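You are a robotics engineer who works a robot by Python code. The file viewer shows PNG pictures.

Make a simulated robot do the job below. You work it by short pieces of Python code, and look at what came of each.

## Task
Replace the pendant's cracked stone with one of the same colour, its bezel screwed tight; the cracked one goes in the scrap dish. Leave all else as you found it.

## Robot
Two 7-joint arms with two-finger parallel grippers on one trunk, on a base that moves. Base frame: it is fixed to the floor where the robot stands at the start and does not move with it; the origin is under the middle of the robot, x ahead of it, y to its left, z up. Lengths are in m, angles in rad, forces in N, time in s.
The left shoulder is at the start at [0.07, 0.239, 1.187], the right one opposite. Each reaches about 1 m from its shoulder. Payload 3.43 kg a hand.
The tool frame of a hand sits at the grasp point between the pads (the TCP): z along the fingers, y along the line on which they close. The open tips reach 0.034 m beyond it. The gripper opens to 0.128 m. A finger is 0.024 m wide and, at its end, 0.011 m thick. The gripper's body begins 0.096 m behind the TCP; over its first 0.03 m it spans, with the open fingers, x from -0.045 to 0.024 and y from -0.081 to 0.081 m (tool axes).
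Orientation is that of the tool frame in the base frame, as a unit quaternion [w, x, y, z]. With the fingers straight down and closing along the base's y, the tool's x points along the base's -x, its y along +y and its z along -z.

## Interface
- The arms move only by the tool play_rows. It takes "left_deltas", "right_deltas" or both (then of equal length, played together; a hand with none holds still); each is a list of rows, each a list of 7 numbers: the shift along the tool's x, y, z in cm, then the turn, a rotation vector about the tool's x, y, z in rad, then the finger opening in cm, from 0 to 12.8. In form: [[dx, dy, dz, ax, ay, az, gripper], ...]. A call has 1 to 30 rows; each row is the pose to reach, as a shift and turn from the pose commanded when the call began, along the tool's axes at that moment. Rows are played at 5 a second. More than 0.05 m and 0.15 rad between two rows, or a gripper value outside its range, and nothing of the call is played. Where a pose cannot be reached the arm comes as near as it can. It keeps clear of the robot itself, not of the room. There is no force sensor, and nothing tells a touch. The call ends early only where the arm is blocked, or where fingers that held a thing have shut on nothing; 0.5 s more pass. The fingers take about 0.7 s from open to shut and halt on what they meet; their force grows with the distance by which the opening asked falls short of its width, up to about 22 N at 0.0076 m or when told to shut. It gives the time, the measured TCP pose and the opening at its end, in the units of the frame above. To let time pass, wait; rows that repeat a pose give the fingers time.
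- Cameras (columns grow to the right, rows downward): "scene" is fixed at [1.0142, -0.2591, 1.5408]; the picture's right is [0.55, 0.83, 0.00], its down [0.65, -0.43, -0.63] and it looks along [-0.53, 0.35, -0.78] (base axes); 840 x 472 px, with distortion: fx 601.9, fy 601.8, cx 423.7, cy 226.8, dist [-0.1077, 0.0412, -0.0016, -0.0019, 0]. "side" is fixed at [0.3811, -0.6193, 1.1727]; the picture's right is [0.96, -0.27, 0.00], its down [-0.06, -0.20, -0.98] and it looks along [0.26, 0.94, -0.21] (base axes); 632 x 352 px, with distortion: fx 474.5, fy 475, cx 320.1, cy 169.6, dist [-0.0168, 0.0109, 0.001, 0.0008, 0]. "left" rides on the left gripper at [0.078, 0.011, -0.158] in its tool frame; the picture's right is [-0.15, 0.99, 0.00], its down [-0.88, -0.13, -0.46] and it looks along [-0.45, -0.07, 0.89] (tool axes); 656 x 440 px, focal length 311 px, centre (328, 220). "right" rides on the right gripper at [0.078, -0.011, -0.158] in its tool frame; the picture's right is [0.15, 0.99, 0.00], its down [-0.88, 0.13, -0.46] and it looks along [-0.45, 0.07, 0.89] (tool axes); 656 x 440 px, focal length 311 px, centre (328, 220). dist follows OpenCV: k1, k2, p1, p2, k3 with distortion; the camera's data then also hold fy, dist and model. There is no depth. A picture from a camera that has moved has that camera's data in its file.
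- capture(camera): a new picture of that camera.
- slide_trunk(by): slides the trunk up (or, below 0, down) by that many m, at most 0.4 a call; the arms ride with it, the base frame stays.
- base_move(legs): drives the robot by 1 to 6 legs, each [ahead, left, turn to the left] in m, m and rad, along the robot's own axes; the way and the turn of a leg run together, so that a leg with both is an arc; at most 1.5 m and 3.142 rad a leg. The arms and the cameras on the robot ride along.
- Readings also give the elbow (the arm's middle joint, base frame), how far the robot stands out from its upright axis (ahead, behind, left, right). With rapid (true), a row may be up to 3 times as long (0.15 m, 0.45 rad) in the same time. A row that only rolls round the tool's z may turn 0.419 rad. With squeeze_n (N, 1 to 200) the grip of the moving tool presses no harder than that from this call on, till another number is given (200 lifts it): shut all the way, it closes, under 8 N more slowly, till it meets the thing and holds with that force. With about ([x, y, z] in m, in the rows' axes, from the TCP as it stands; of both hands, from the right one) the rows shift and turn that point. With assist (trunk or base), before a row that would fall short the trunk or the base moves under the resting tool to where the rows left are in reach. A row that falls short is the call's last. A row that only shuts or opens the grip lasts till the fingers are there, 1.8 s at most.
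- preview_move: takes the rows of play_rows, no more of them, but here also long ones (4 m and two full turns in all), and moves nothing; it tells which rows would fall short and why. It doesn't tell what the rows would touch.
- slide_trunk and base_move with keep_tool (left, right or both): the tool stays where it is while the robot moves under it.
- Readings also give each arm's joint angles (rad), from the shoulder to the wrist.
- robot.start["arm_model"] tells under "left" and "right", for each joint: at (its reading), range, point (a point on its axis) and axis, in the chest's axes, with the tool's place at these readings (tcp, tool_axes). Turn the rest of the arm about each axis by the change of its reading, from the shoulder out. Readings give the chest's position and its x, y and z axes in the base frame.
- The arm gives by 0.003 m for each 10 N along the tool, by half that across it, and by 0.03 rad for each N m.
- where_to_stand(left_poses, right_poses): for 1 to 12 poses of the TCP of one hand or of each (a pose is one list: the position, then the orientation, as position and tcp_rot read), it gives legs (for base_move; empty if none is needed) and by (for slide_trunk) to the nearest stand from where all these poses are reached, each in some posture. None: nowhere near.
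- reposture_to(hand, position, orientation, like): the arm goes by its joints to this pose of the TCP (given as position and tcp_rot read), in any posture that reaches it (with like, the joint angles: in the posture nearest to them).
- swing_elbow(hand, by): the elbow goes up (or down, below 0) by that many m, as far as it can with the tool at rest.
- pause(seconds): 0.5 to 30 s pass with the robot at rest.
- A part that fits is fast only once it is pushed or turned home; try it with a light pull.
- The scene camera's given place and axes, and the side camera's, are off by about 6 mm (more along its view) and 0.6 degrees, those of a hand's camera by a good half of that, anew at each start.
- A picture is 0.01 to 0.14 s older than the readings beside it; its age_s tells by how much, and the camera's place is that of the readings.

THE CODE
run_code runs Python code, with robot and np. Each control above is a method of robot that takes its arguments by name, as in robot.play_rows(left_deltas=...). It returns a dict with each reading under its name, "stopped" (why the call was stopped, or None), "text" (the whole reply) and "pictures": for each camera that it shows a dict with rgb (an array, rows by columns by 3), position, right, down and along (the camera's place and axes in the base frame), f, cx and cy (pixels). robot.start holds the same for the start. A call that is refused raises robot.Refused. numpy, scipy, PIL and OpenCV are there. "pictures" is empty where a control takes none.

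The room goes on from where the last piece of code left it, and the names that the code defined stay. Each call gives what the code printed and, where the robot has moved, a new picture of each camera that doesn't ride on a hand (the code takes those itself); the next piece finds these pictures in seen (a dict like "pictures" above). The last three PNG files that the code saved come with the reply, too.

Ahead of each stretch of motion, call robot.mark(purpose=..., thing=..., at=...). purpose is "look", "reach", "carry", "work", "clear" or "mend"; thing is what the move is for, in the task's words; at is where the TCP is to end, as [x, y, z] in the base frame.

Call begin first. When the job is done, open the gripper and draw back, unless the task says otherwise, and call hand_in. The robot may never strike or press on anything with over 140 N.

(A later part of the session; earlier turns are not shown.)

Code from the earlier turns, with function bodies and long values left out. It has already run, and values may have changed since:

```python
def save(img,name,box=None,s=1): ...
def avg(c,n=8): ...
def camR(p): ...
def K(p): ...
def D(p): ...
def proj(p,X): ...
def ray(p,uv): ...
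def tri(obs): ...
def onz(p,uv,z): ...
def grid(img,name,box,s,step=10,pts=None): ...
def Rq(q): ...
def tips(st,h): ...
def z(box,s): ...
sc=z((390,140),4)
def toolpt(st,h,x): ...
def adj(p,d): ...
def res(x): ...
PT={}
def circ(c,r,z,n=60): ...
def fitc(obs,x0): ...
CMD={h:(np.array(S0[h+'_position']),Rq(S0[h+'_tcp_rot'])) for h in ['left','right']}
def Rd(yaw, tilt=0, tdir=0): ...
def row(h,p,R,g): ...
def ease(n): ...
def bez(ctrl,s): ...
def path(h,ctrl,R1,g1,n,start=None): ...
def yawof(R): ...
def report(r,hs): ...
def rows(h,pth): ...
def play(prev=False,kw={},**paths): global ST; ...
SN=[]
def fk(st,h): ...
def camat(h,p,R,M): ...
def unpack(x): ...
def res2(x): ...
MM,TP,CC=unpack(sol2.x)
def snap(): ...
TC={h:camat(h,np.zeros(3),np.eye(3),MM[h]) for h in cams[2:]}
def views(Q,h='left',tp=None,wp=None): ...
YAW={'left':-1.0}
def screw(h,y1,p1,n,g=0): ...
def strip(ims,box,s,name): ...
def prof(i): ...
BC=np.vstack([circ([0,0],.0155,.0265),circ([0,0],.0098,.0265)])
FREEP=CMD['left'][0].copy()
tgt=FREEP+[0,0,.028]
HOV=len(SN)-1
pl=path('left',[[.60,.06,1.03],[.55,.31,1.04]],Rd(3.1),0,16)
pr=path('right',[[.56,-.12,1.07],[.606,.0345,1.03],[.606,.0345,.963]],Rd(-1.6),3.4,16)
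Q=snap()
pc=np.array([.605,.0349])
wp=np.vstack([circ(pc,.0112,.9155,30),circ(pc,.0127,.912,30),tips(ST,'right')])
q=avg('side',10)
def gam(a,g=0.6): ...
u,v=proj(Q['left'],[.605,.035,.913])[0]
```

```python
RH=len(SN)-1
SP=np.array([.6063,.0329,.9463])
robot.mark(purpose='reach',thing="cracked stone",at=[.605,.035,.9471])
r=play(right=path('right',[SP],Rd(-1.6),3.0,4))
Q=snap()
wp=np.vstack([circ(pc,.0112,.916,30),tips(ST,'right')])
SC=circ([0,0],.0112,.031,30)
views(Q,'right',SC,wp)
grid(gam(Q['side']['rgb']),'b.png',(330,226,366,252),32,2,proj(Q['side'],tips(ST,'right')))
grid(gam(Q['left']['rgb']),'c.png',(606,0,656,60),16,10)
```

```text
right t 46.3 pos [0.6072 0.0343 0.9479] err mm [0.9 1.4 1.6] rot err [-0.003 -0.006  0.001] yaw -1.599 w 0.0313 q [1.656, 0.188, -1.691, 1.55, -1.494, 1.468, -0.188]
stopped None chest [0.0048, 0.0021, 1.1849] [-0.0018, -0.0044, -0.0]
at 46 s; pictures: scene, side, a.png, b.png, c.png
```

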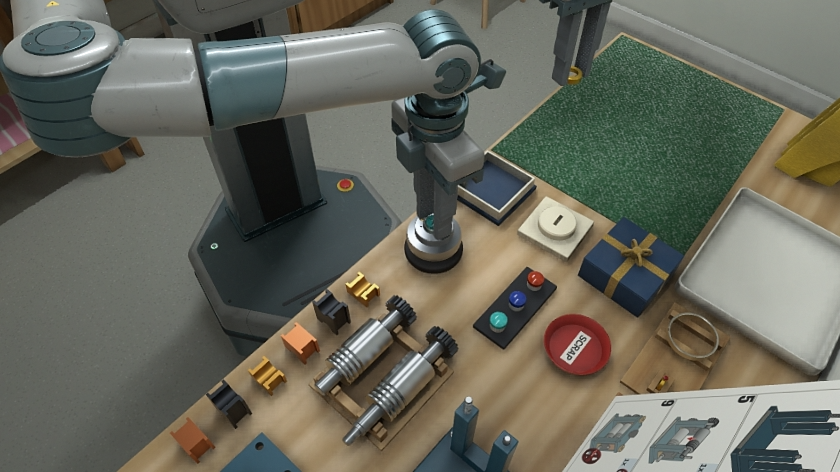

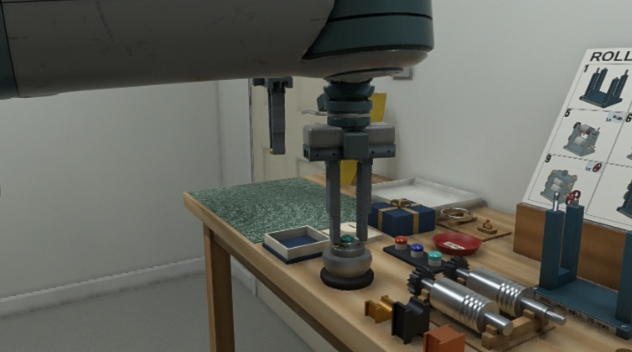

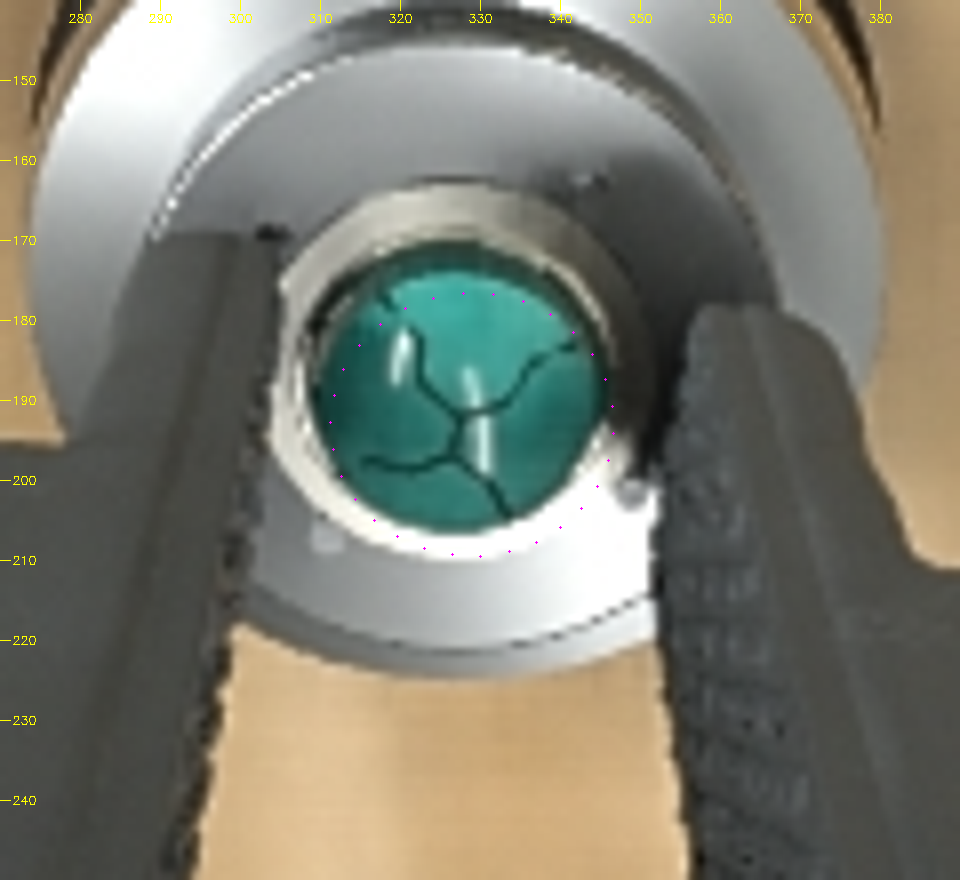

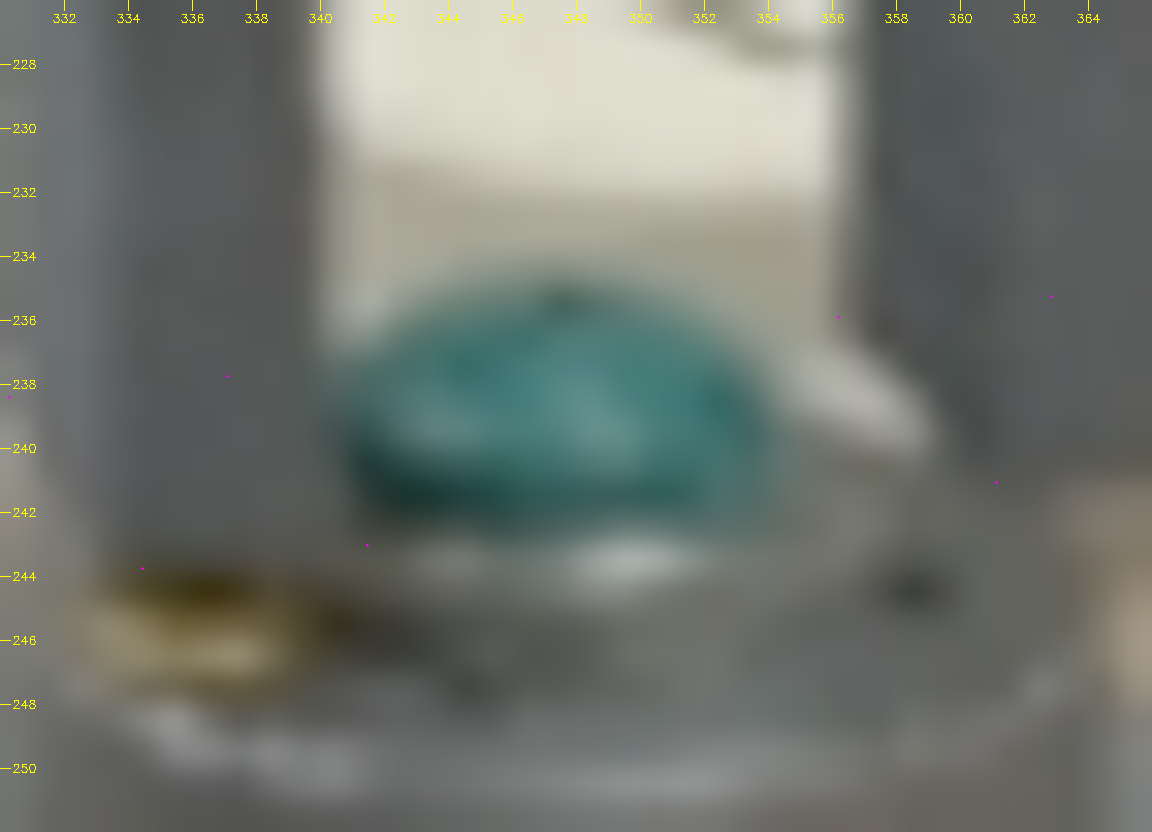

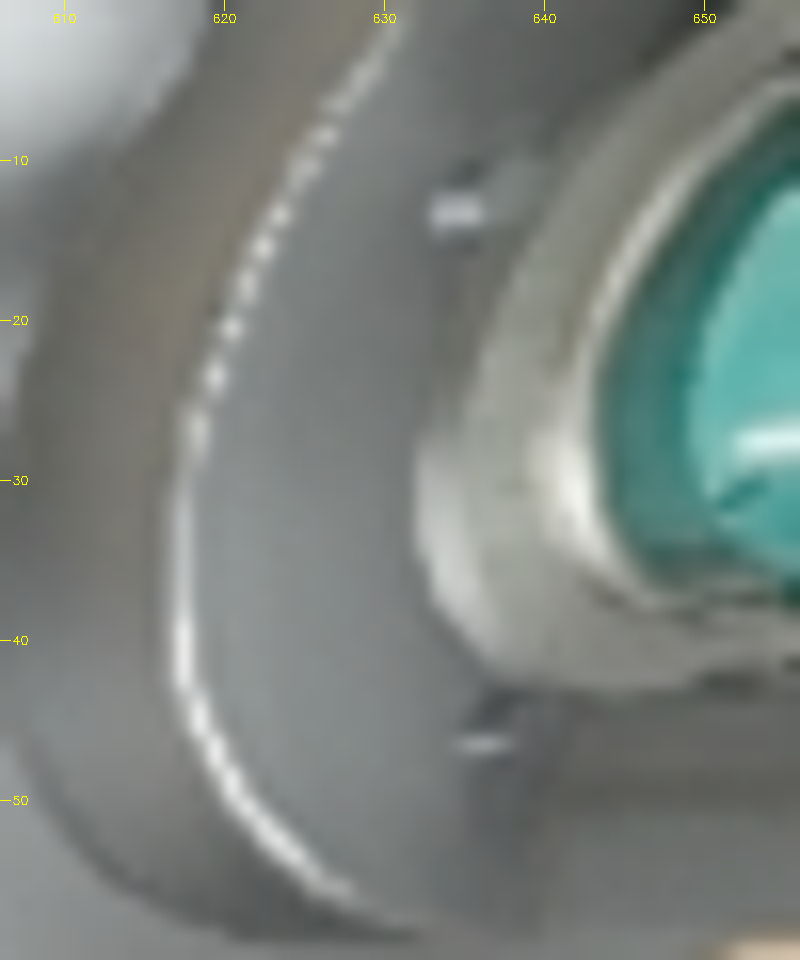

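```python
SP=SP+[-.0009,.0012,-.0005]
robot.mark(purpose='reach',thing="cracked stone",at=[.605,.035,.9472])
r=play(right=[(SP,Rd(-1.6),2.7),(SP,Rd(-1.6),0)],kw=dict(squeeze_n=9))
Q=snap();GRIPC=len(SN)-1
views(Q,'right',SC)
grid(gam(Q['side']['rgb']),'b.png',(330,226,366,252),32,2,proj(Q['side'],tips(ST,'right')))
grid(gam(Q['left']['rgb']),'c.png',(606,0,656,60),16,10)
```

```text
right t 47.5 pos [0.6054 0.0346 0.9476] err mm [0.  0.5 1.8] rot err [-0.003  0.     0.001] yaw -1.599 w 0.0213 q [1.655, 0.183, -1.691, 1.548, -1.492, 1.47, -0.187]
stopped None chest [0.0047, 0.0021, 1.1849] [-0.0018, -0.0044, -0.0]
at 47 s; pictures: scene, side, a.png, b.png, c.png
```

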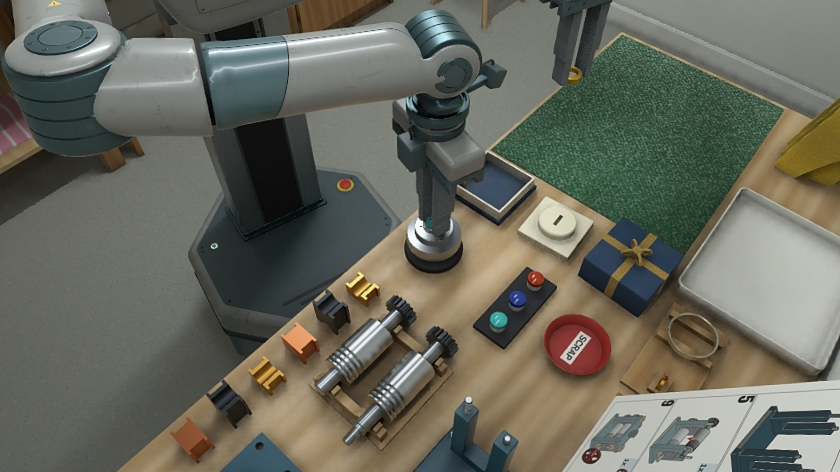

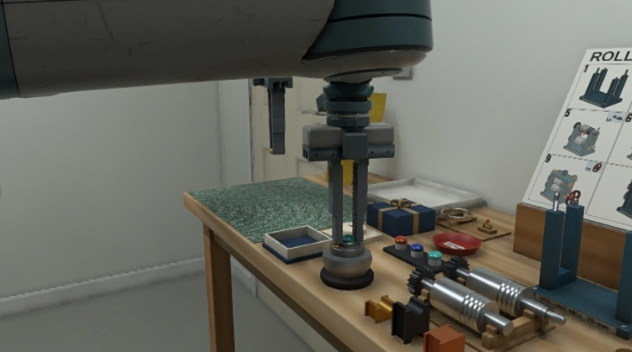

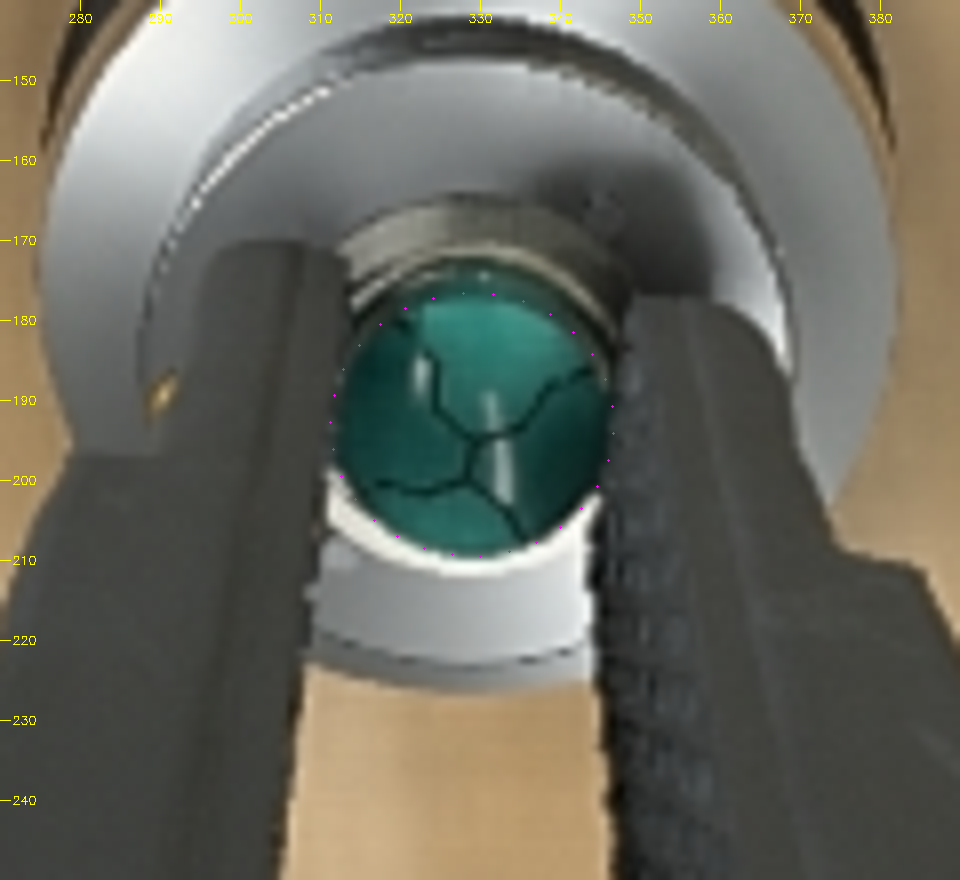

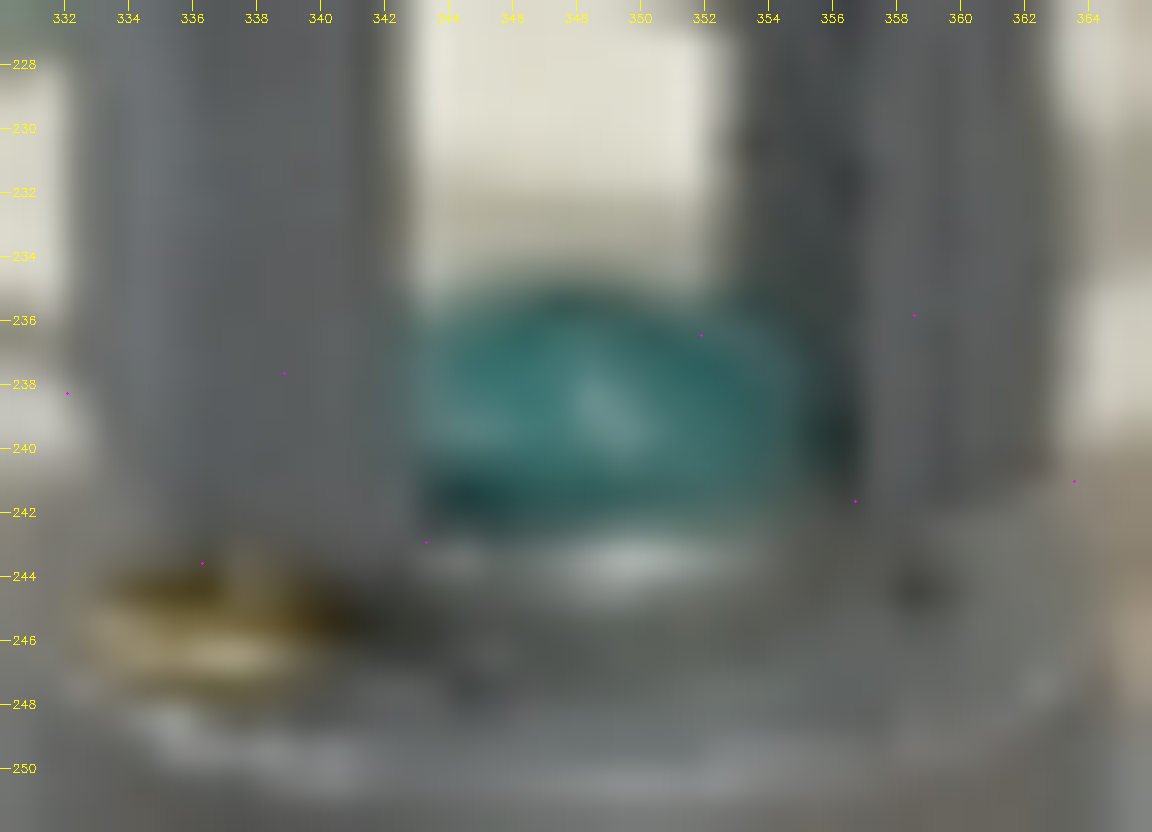

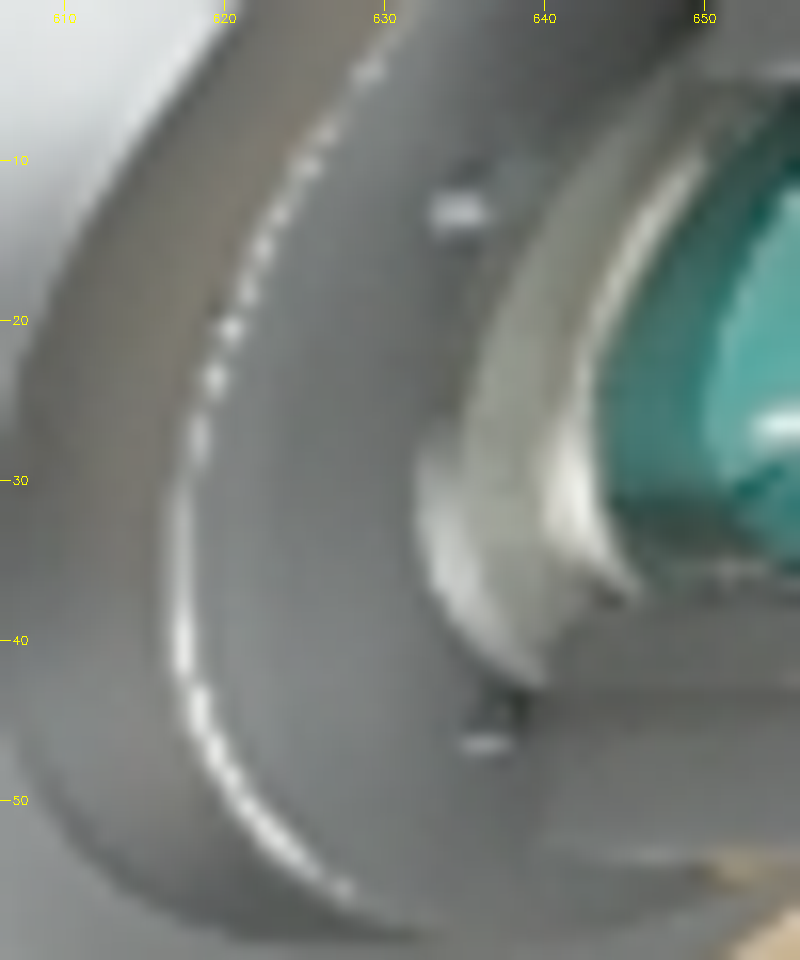

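```python
robot.mark(purpose='carry',thing="cracked stone",at=list(SP+[0,0,.018]))
r=play(right=[(SP+[0,0,d],Rd(-1.6),0) for d in (.002,.006,.012,.018)])
Q=snap();LIFTC=len(SN)-1
views(Q,'right',SC)
save(Q['right']['rgb'],'c.png',None,2)
```

```text
right t 48.7 pos [0.6047 0.0355 0.966 ] err mm [-0.7  1.4  2.2] rot err [-0.006  0.     0.001] yaw -1.599 w 0.0213 q [1.677, 0.183, -1.674, 1.546, -1.47, 1.492, -0.188]
stopped None chest [0.0047, 0.0022, 1.1849] [-0.0018, -0.0044, -0.0]
at 49 s; pictures: scene, side, a.png, b.png, c.png
```

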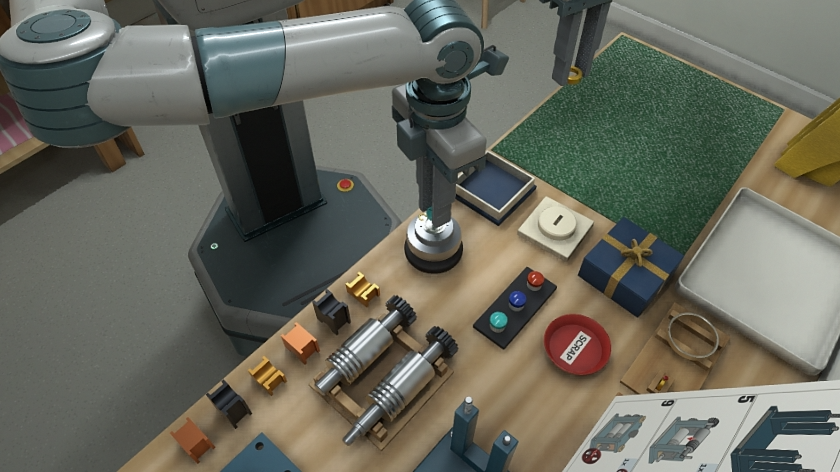

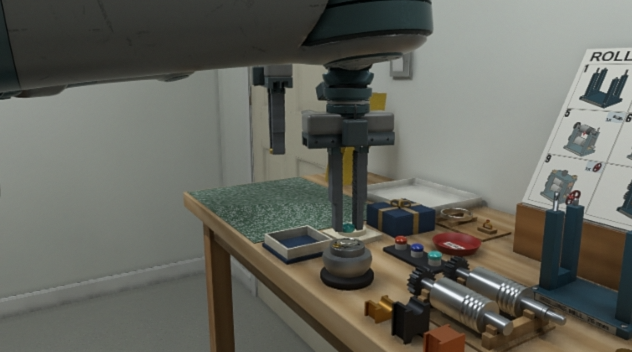

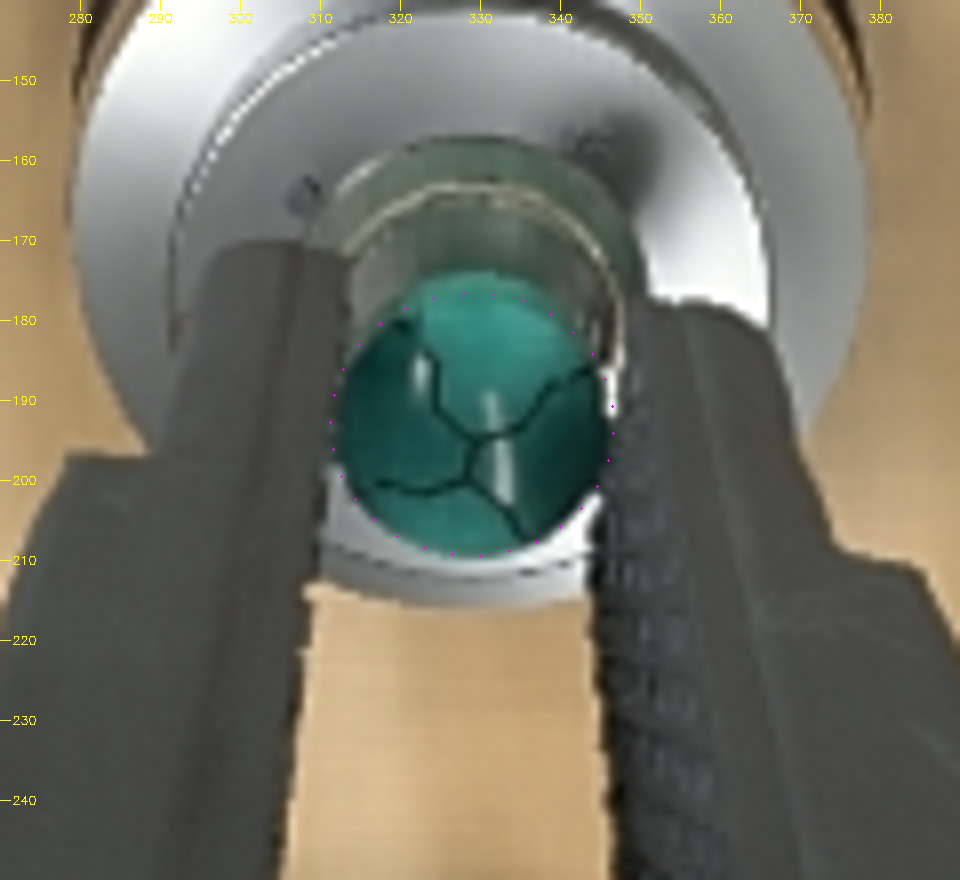

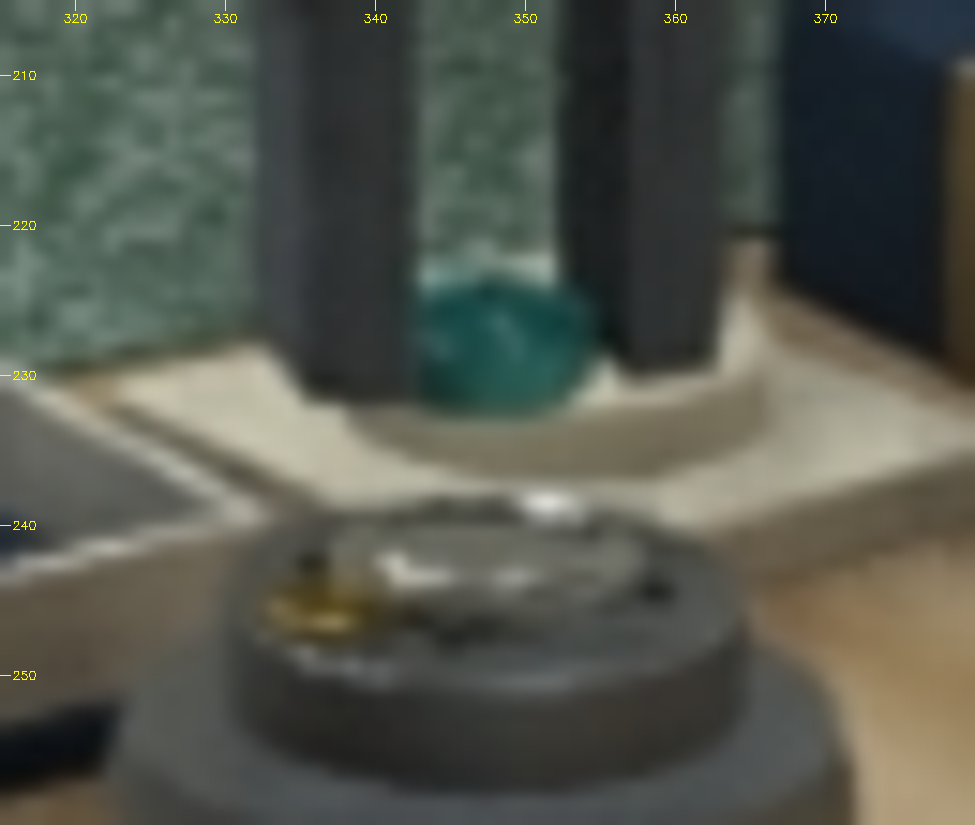

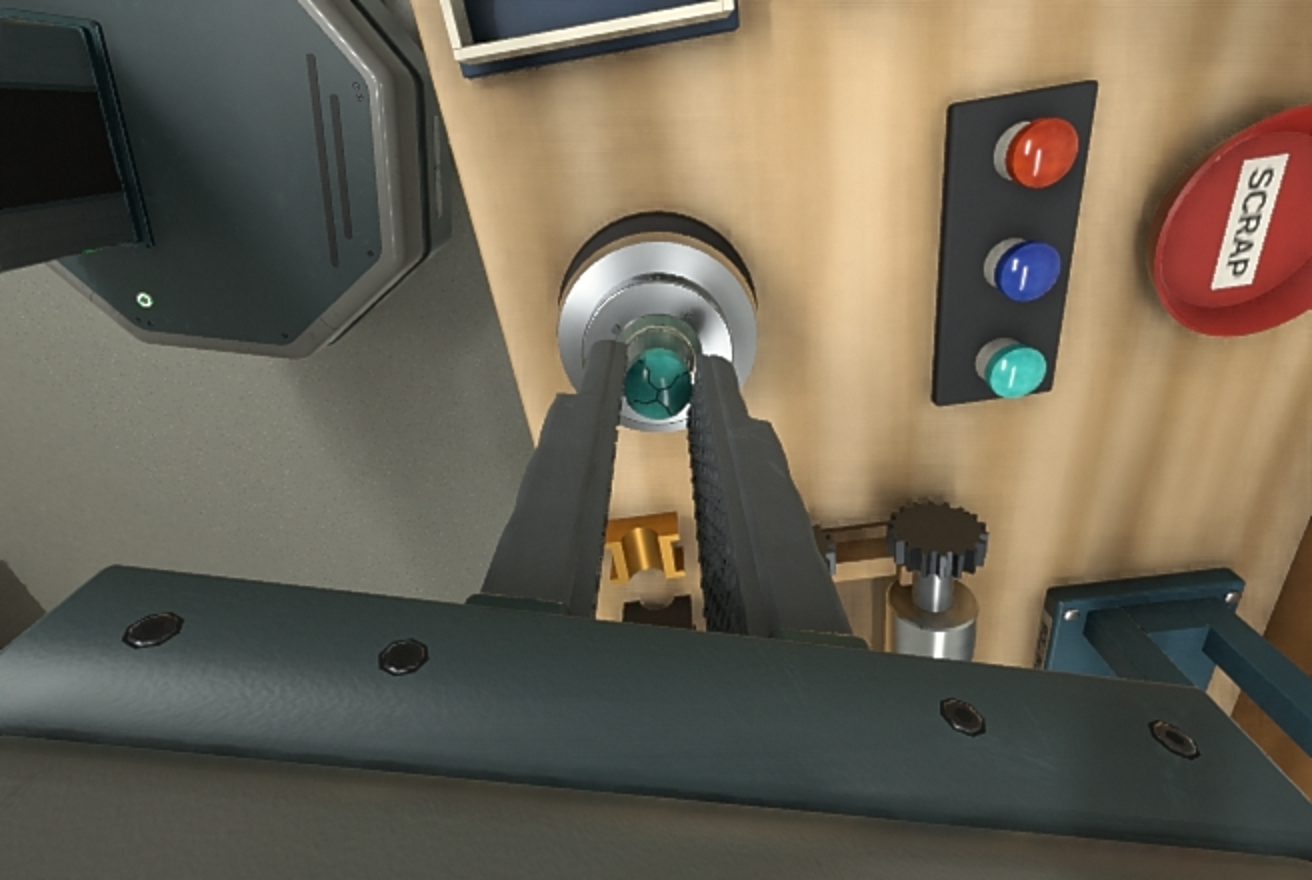

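```python
# label corners
lab=[tri([(CC['scene',0],sc(*a)),(CC['left',1],np.array(b)/2),(Q['right'],np.array(c)/2)]) for a,b,c in [((763,765),(1152,340),(1244,160)),((804,791),(1186,343),(1288,153)),((722,898),(1134,440),(1252,285)),((681,868),(1102,436),(1211,290))]]
for l in lab: print(l)
DC=np.mean([l[0] for l in lab],0);print(DC)
rim=[(CC['scene',0],sc(*q)) for q in [(615,800),(650,725),(740,696),(830,735),(885,835),(850,915),(765,941),(665,895)]]+[(CC['left',1],np.array(q)/2) for q in [(1258,365),(1195,311),(1130,479),(1066,425),(1210,447)]]+[(Q['right'],np.array(q)/2) for q in [(1230,335),(1157,255),(1290,108)]]
print(fitc(rim,[.84,.1,.87,.04]))
for tilt in (.3,.34,.38,.42):
    R=Rd(-1.6,tilt,.42)
    low=min((R@np.array([x,y,.034]))[2] for x in(-.012,.012) for y in(-.026,.026))
    p=np.array([.832,.099,0])-R@np.array([0,0,.035]);p[2]=DC[2]+.003-low
    print(tilt,p,low);play(True,right=[(p+[-.01,0,.04],R,0),(p,R,0)])
```

```text
(array([0.8228, 0.1222, 0.8522]), [array([-0.2,  0.1]), array([0.3, 0. ]), array([ 0. , -0.2])])
(array([0.8378, 0.127 , 0.8527]), [array([-0., -0.]), array([-0.5,  0.6]), array([ 0.5, -0.9])])
(array([0.8517, 0.078 , 0.8538]), [array([-0.3,  0.1]), array([-0.4,  0.4]), array([ 1. , -0.9])])
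(array([0.8361, 0.0737, 0.8533]), [array([-0.7,  0.2]), array([ 0.4, -0. ]), array([ 0.7, -0.6])])
[0.8371 0.1002 0.853 ]
(array([0.8375, 0.1006, 0.8637, 0.0429]), array([ 0.5,  0.6,  0.9, -0.7,  0.2,  1. ,  0.7, -1.2, -0.3, -0.2, -0. , -0.5, -0.9,  0.5, -0.4, -0.2]))
0.3 [0.8226 0.0948 0.8969] -0.040942657905182554
every row is in reach
0.34 [0.8213 0.0942 0.8976] -0.04160192870012042
every row is in reach
0.38 [0.8201 0.0937 0.8982] -0.04219464528374287
every row is in reach
0.42 [0.819  0.0932 0.8987] -0.042719859435955604
every row is in reach
at 49 s; pictures: scene, side
```

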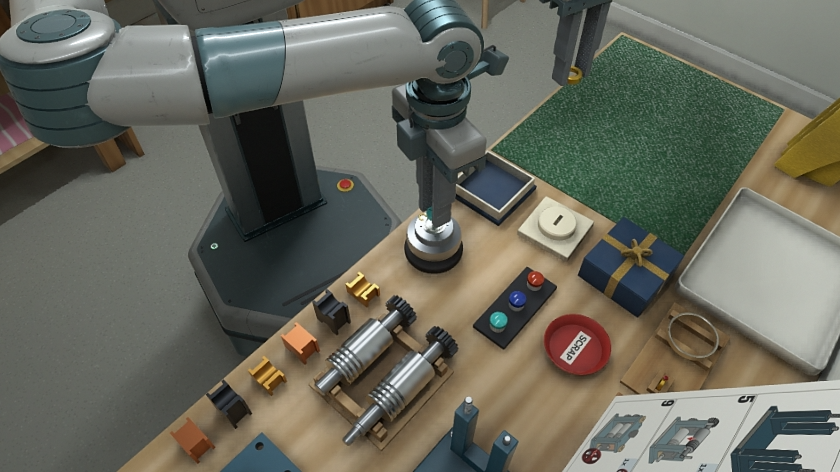

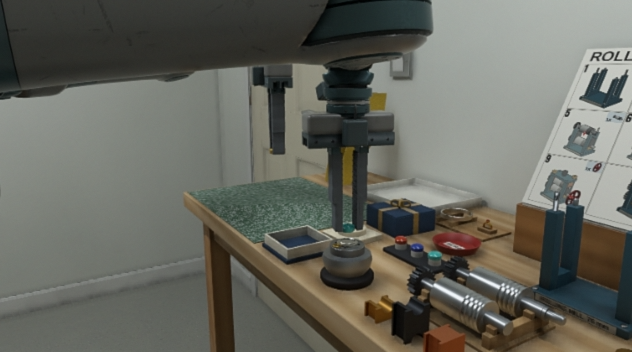

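```python
RDI=Rd(-1.6,.36,.42);PD=np.array([.8235,.094,.896])
pr=path('right',[[.70,.06,.975],[.812,.09,.975],PD],RDI,0,13)
play(True,right=pr)
print(np.array([p+R@[0,0,.034] for p,R,g in pr]))
robot.mark(purpose='carry',thing="cracked stone",at=list(PD))
r=play(right=pr)
Q=snap()
grid(Q['right']['rgb'],'a.png',(230,100,430,280),5,10)
grid(gam(Q['side']['rgb']),'b.png',(420,215,495,270),14,10,proj(Q['side'],tips(ST,'right')))
grid(Q['scene']['rgb'],'c.png',(530,300,620,385),11,10,proj(Q['scene'],tips(ST,'right')))
print(tips(ST,'right'))
```

```text
every row is in reach
[[0.6153 0.0369 0.9309]
 [0.6312 0.0413 0.9324]
 [0.6526 0.0473 0.934 ]
 [0.6786 0.0545 0.9351]
 [0.7075 0.0626 0.9349]
 [0.7369 0.0708 0.9325]
 [0.7647 0.0785 0.9273]
 [0.7886 0.0853 0.9189]
 [0.8073 0.0906 0.9079]
 [0.8204 0.0944 0.8952]
 [0.8284 0.0969 0.8825]
 [0.8326 0.0982 0.8717]
 [0.8344 0.0989 0.8642]]
right t 52.5 pos [0.8235 0.0931 0.8987] err mm [ 0.  -0.9  2.7] rot err [-0.    -0.002  0.005] yaw -1.595 w 0.0213 q [1.518, -0.089, -1.686, 0.747, -1.686, 1.124, -0.665]
stopped None chest [0.0051, 0.0025, 1.1849] [-0.0018, -0.0044, -0.0]
[[0.8244 0.0867 0.8617]
 [0.814  0.0872 0.8582]
 [0.8244 0.1104 0.8653]
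 [0.814  0.1109 0.8618]
 [0.8446 0.0857 0.8685]
 [0.855  0.0851 0.872 ]
 [0.8446 0.1094 0.8721]
 [0.855  0.1088 0.8757]]
at 52 s; pictures: scene, side, a.png, b.png, c.png
```

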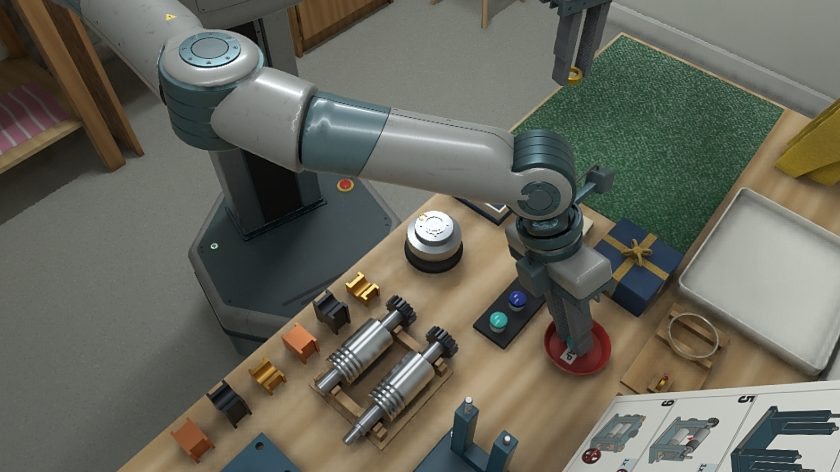

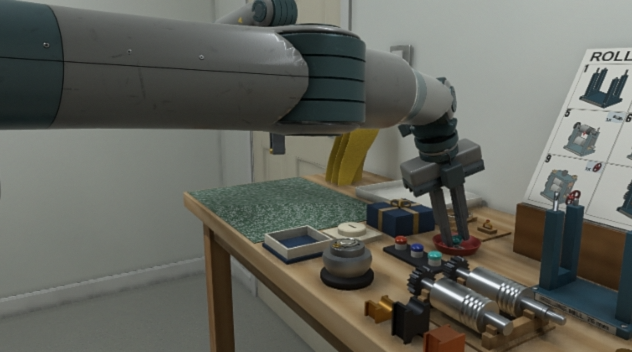

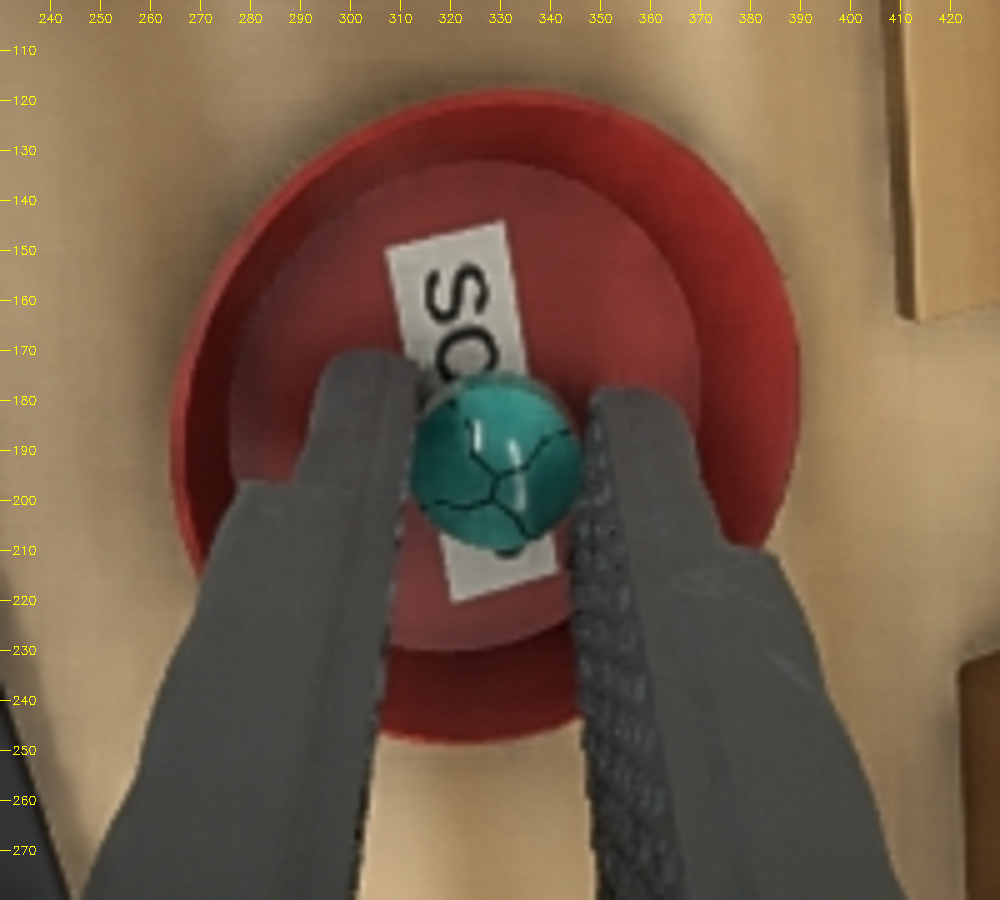

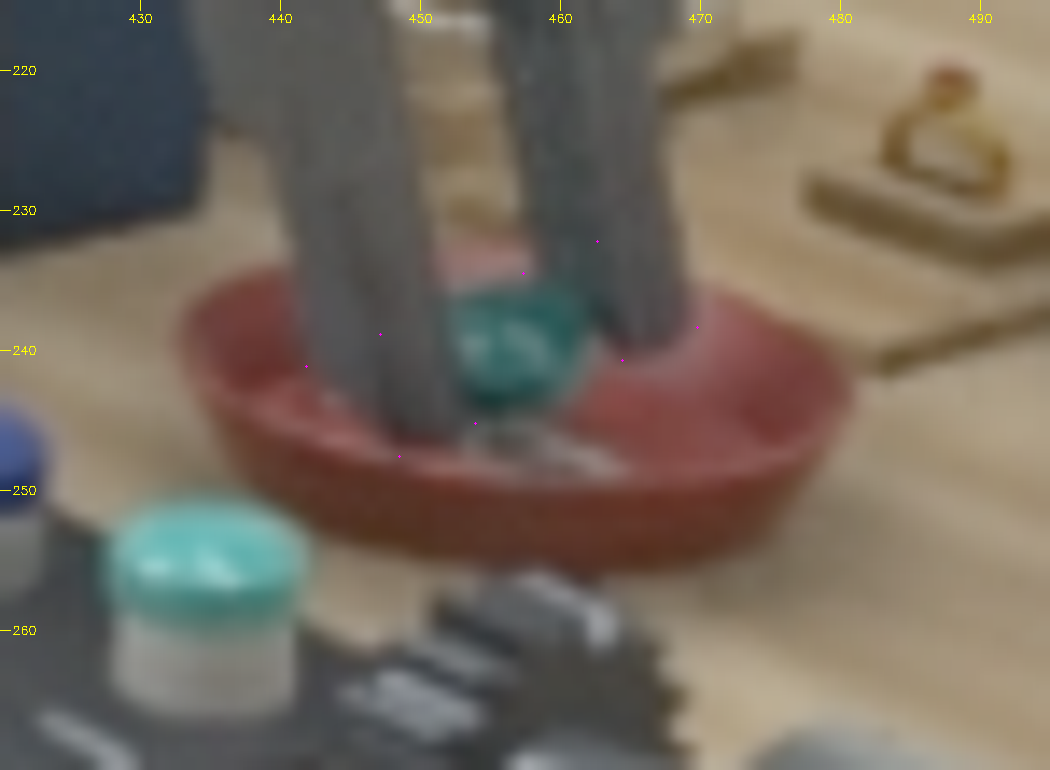

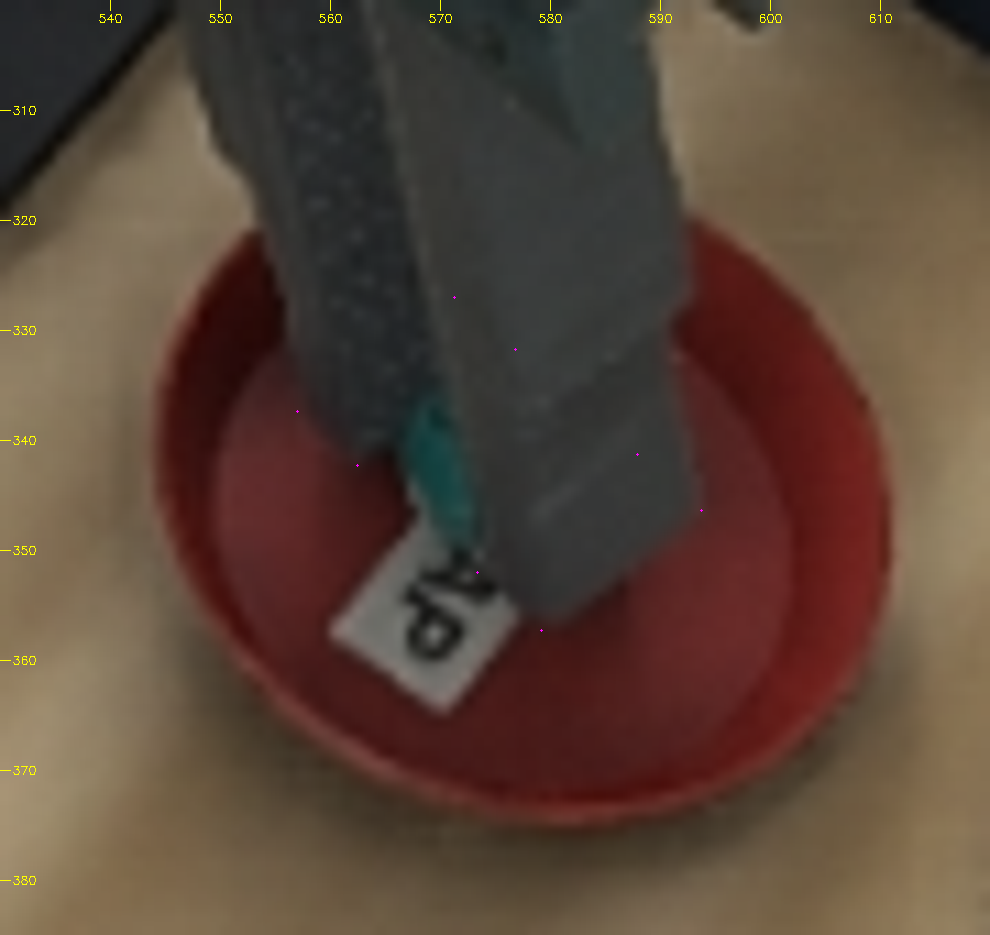

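```python
PD2=PD+[.001,0,-.0035]
robot.mark(purpose='carry',thing="cracked stone",at=list(PD2))
r=play(right=[(PD2,RDI,0),(PD2,RDI,3.0)])
TH=np.array([.757,.0338,.920])
pr=path('right',[[.815,.09,.955],[.757,.034,.96],TH],Rd(-1.6),3.4,10)
print(np.array([p+R@[0,0,.034] for p,R,g in pr]))
robot.mark(purpose='reach',thing="stone of the same colour",at=[.7567,.0342,.903])
r=play(right=pr)
Q=snap()
tp=PT['teal']
wp=np.vstack([circ(tp,.0112,.872,30),circ(tp,.0112,.8663,30),tips(ST,'right')])
grid(Q['right']['rgb'],'a.png',(270,140,390,250),8,10,proj(Q['right'],wp))
grid(gam(Q['side']['rgb']),'b.png',(410,232,466,272),24,2,proj(Q['side'],wp))
grid(Q['scene']['rgb'],'c.png',(470,285,620,385),9,10,proj(Q['scene'],wp))
```

```text
right t 53.1 pos [0.8246 0.0923 0.8954] err mm [ 0.1 -1.7  2.9] rot err [-0.     0.     0.005] yaw -1.595 w 0.03 q [1.513, -0.093, -1.686, 0.733, -1.684, 1.122, -0.675]
stopped None chest [0.0049, 0.0025, 1.1849] [-0.0018, -0.0044, -0.0]
[[0.8333 0.0978 0.8689]
 [0.8284 0.0945 0.8812]
 [0.8197 0.0878 0.8944]
 [0.8073 0.0775 0.9052]
 [0.7927 0.065  0.9112]
 [0.7788 0.0526 0.9114]
 [0.7678 0.0429 0.9067]
 [0.761  0.037  0.8991]
 [0.7579 0.0344 0.8914]
 [0.757  0.0338 0.886 ]]
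right t 55.5 pos [0.756  0.0342 0.9208] err mm [-1.   0.4  0.8] rot err [0.001 0.001 0.004] yaw -1.596 w 0.0332 q [1.567, -0.038, -1.662, 0.777, -1.508, 1.501, -0.731]
stopped None chest [0.0052, 0.0025, 1.1849] [-0.0018, -0.0044, -0.0]
at 56 s; pictures: scene, side, a.png, b.png, c.png
```

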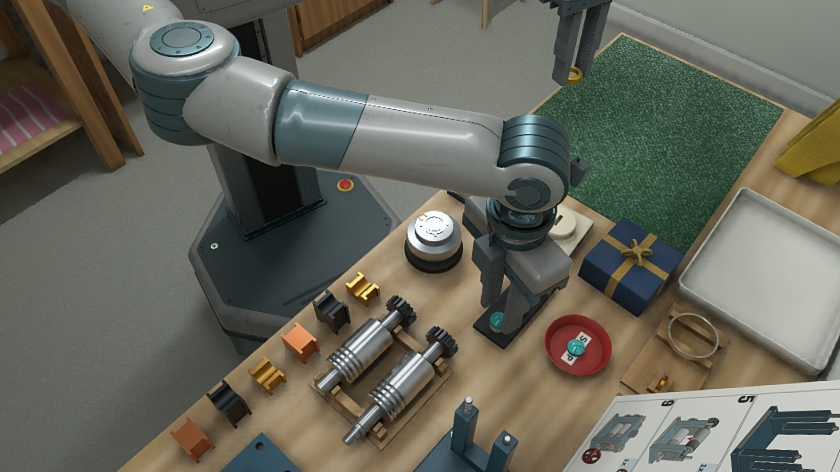

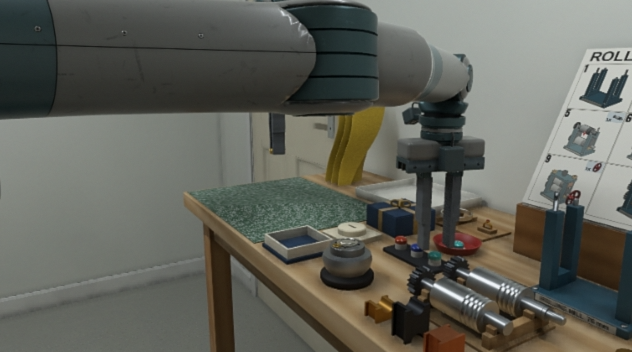

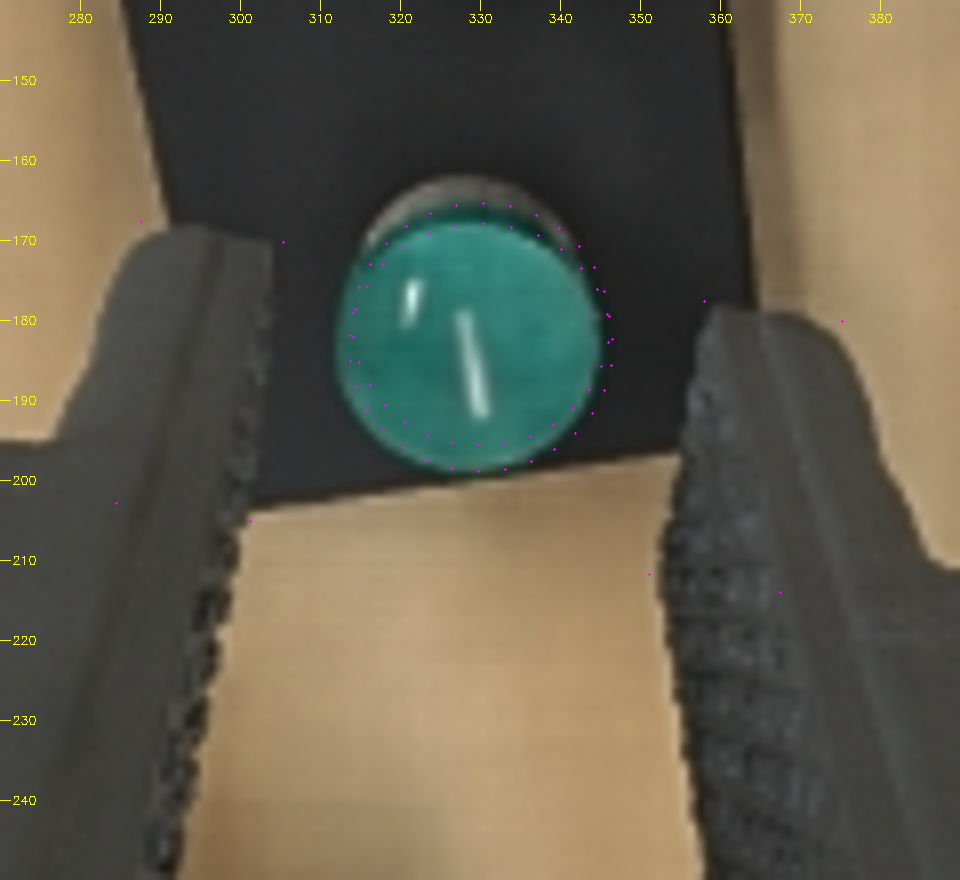

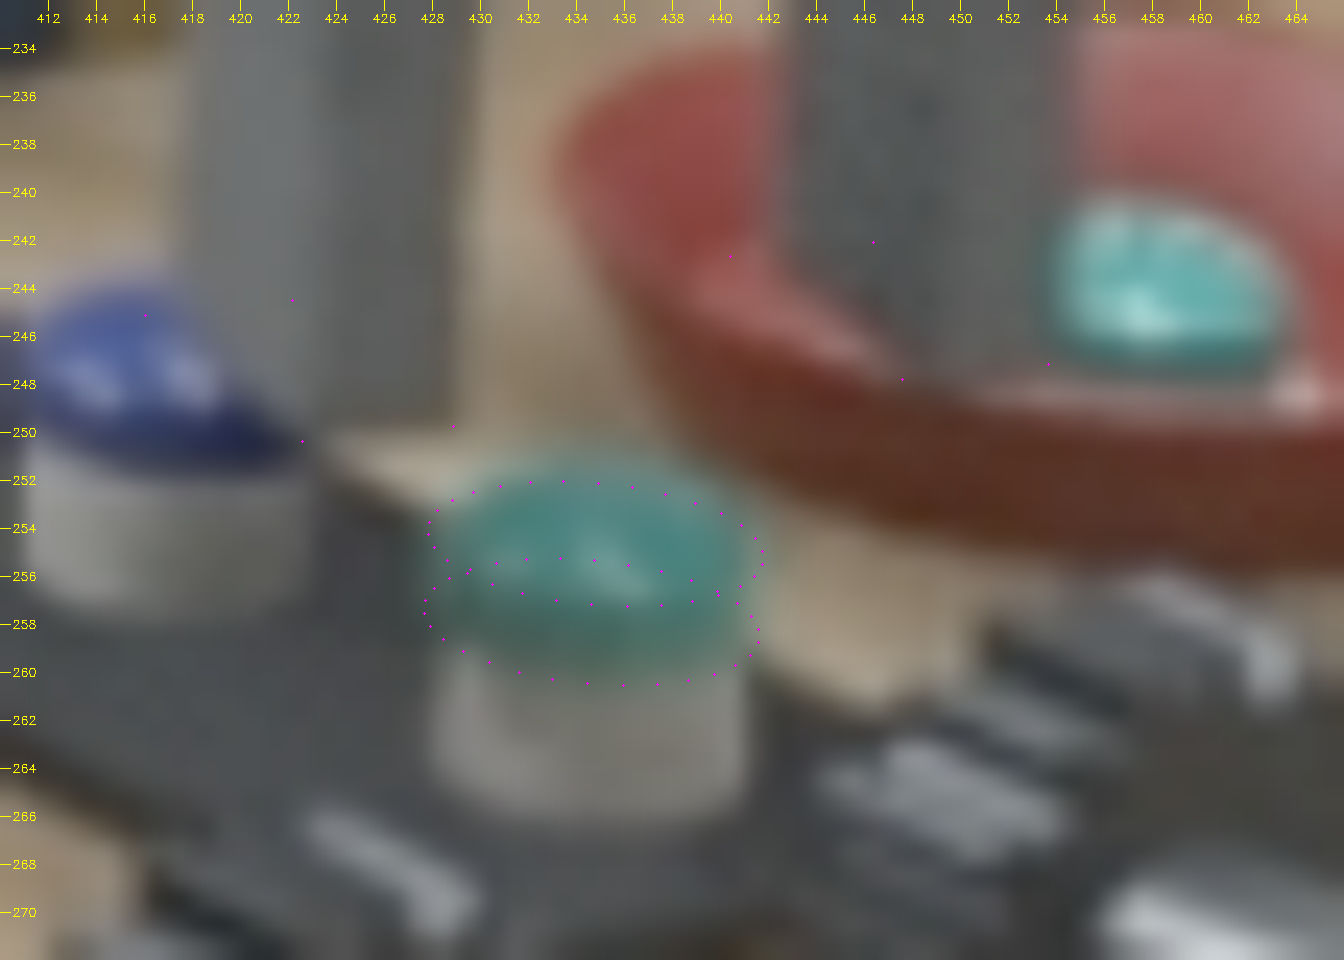

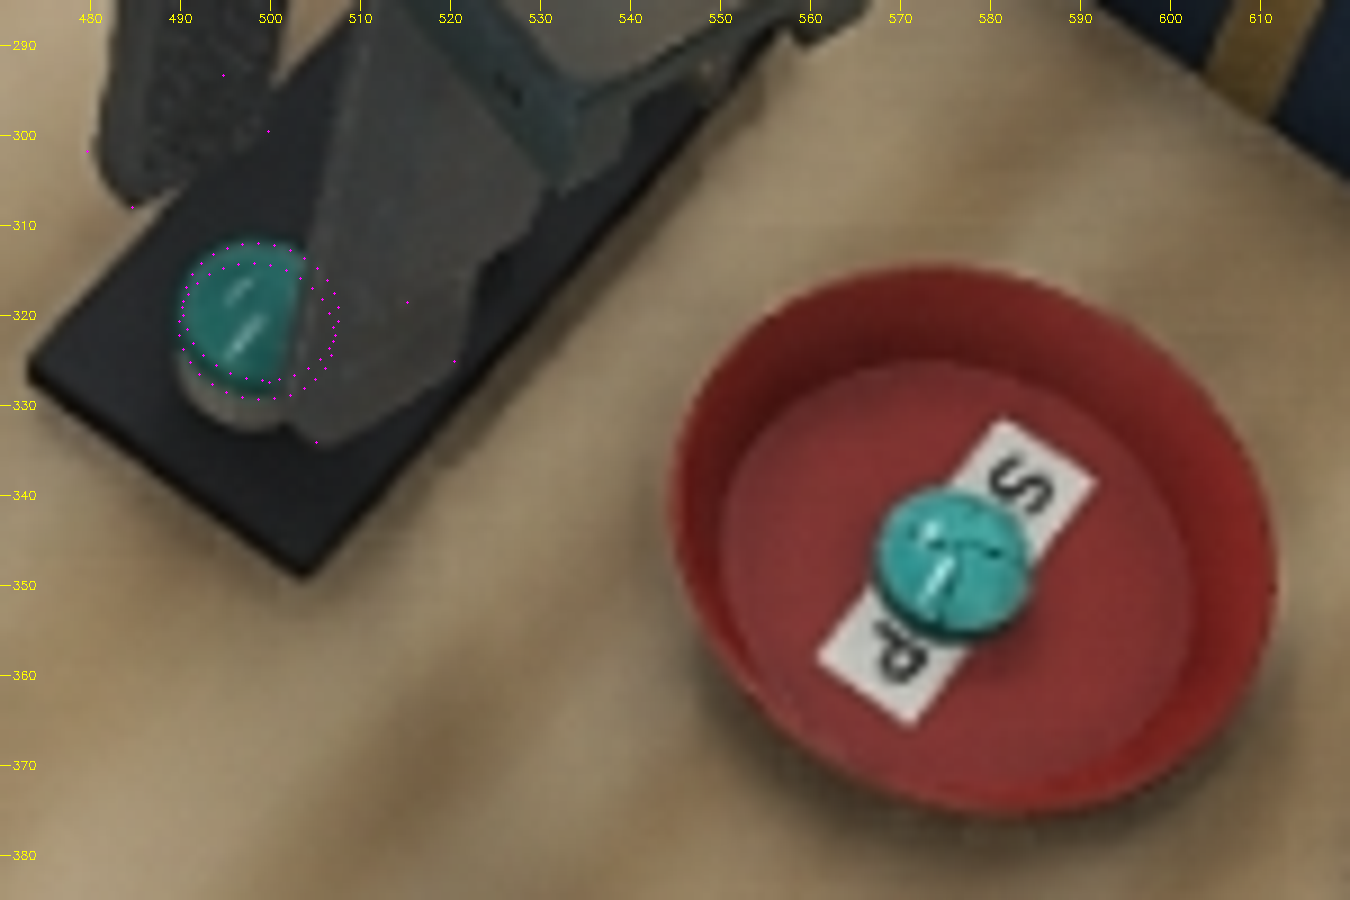

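```python
TG=np.array([.7567,.0337,.902])
robot.mark(purpose='reach',thing="stone of the same colour",at=[.7567,.0342,.903])
r=play(right=path('right',[TG],Rd(-1.6),3.0,4))
Q=snap()
wp=np.vstack([circ(tp,.0112,.872,30),circ(tp,.0112,.8663,30),tips(ST,'right')])
grid(Q['right']['rgb'],'a.png',(270,140,390,250),8,10,proj(TC['right'],SC))
grid(gam(Q['side']['rgb']),'b.png',(410,232,466,272),24,2,proj(Q['side'],wp))
grid(gam(Q['scene']['rgb']),'c.png',(470,295,530,350),16,10,proj(Q['scene'],wp))
```

```text
right t 56.9 pos [0.7565 0.0335 0.9047] err mm [-0.2 -0.2  2.7] rot err [0.    0.003 0.002] yaw -1.598 w 0.0301 q [1.545, -0.047, -1.67, 0.757, -1.518, 1.482, -0.74]
stopped None chest [0.0051, 0.0024, 1.1849] [-0.0018, -0.0044, -0.0]
at 57 s; pictures: scene, side, a.png, b.png, c.png
```

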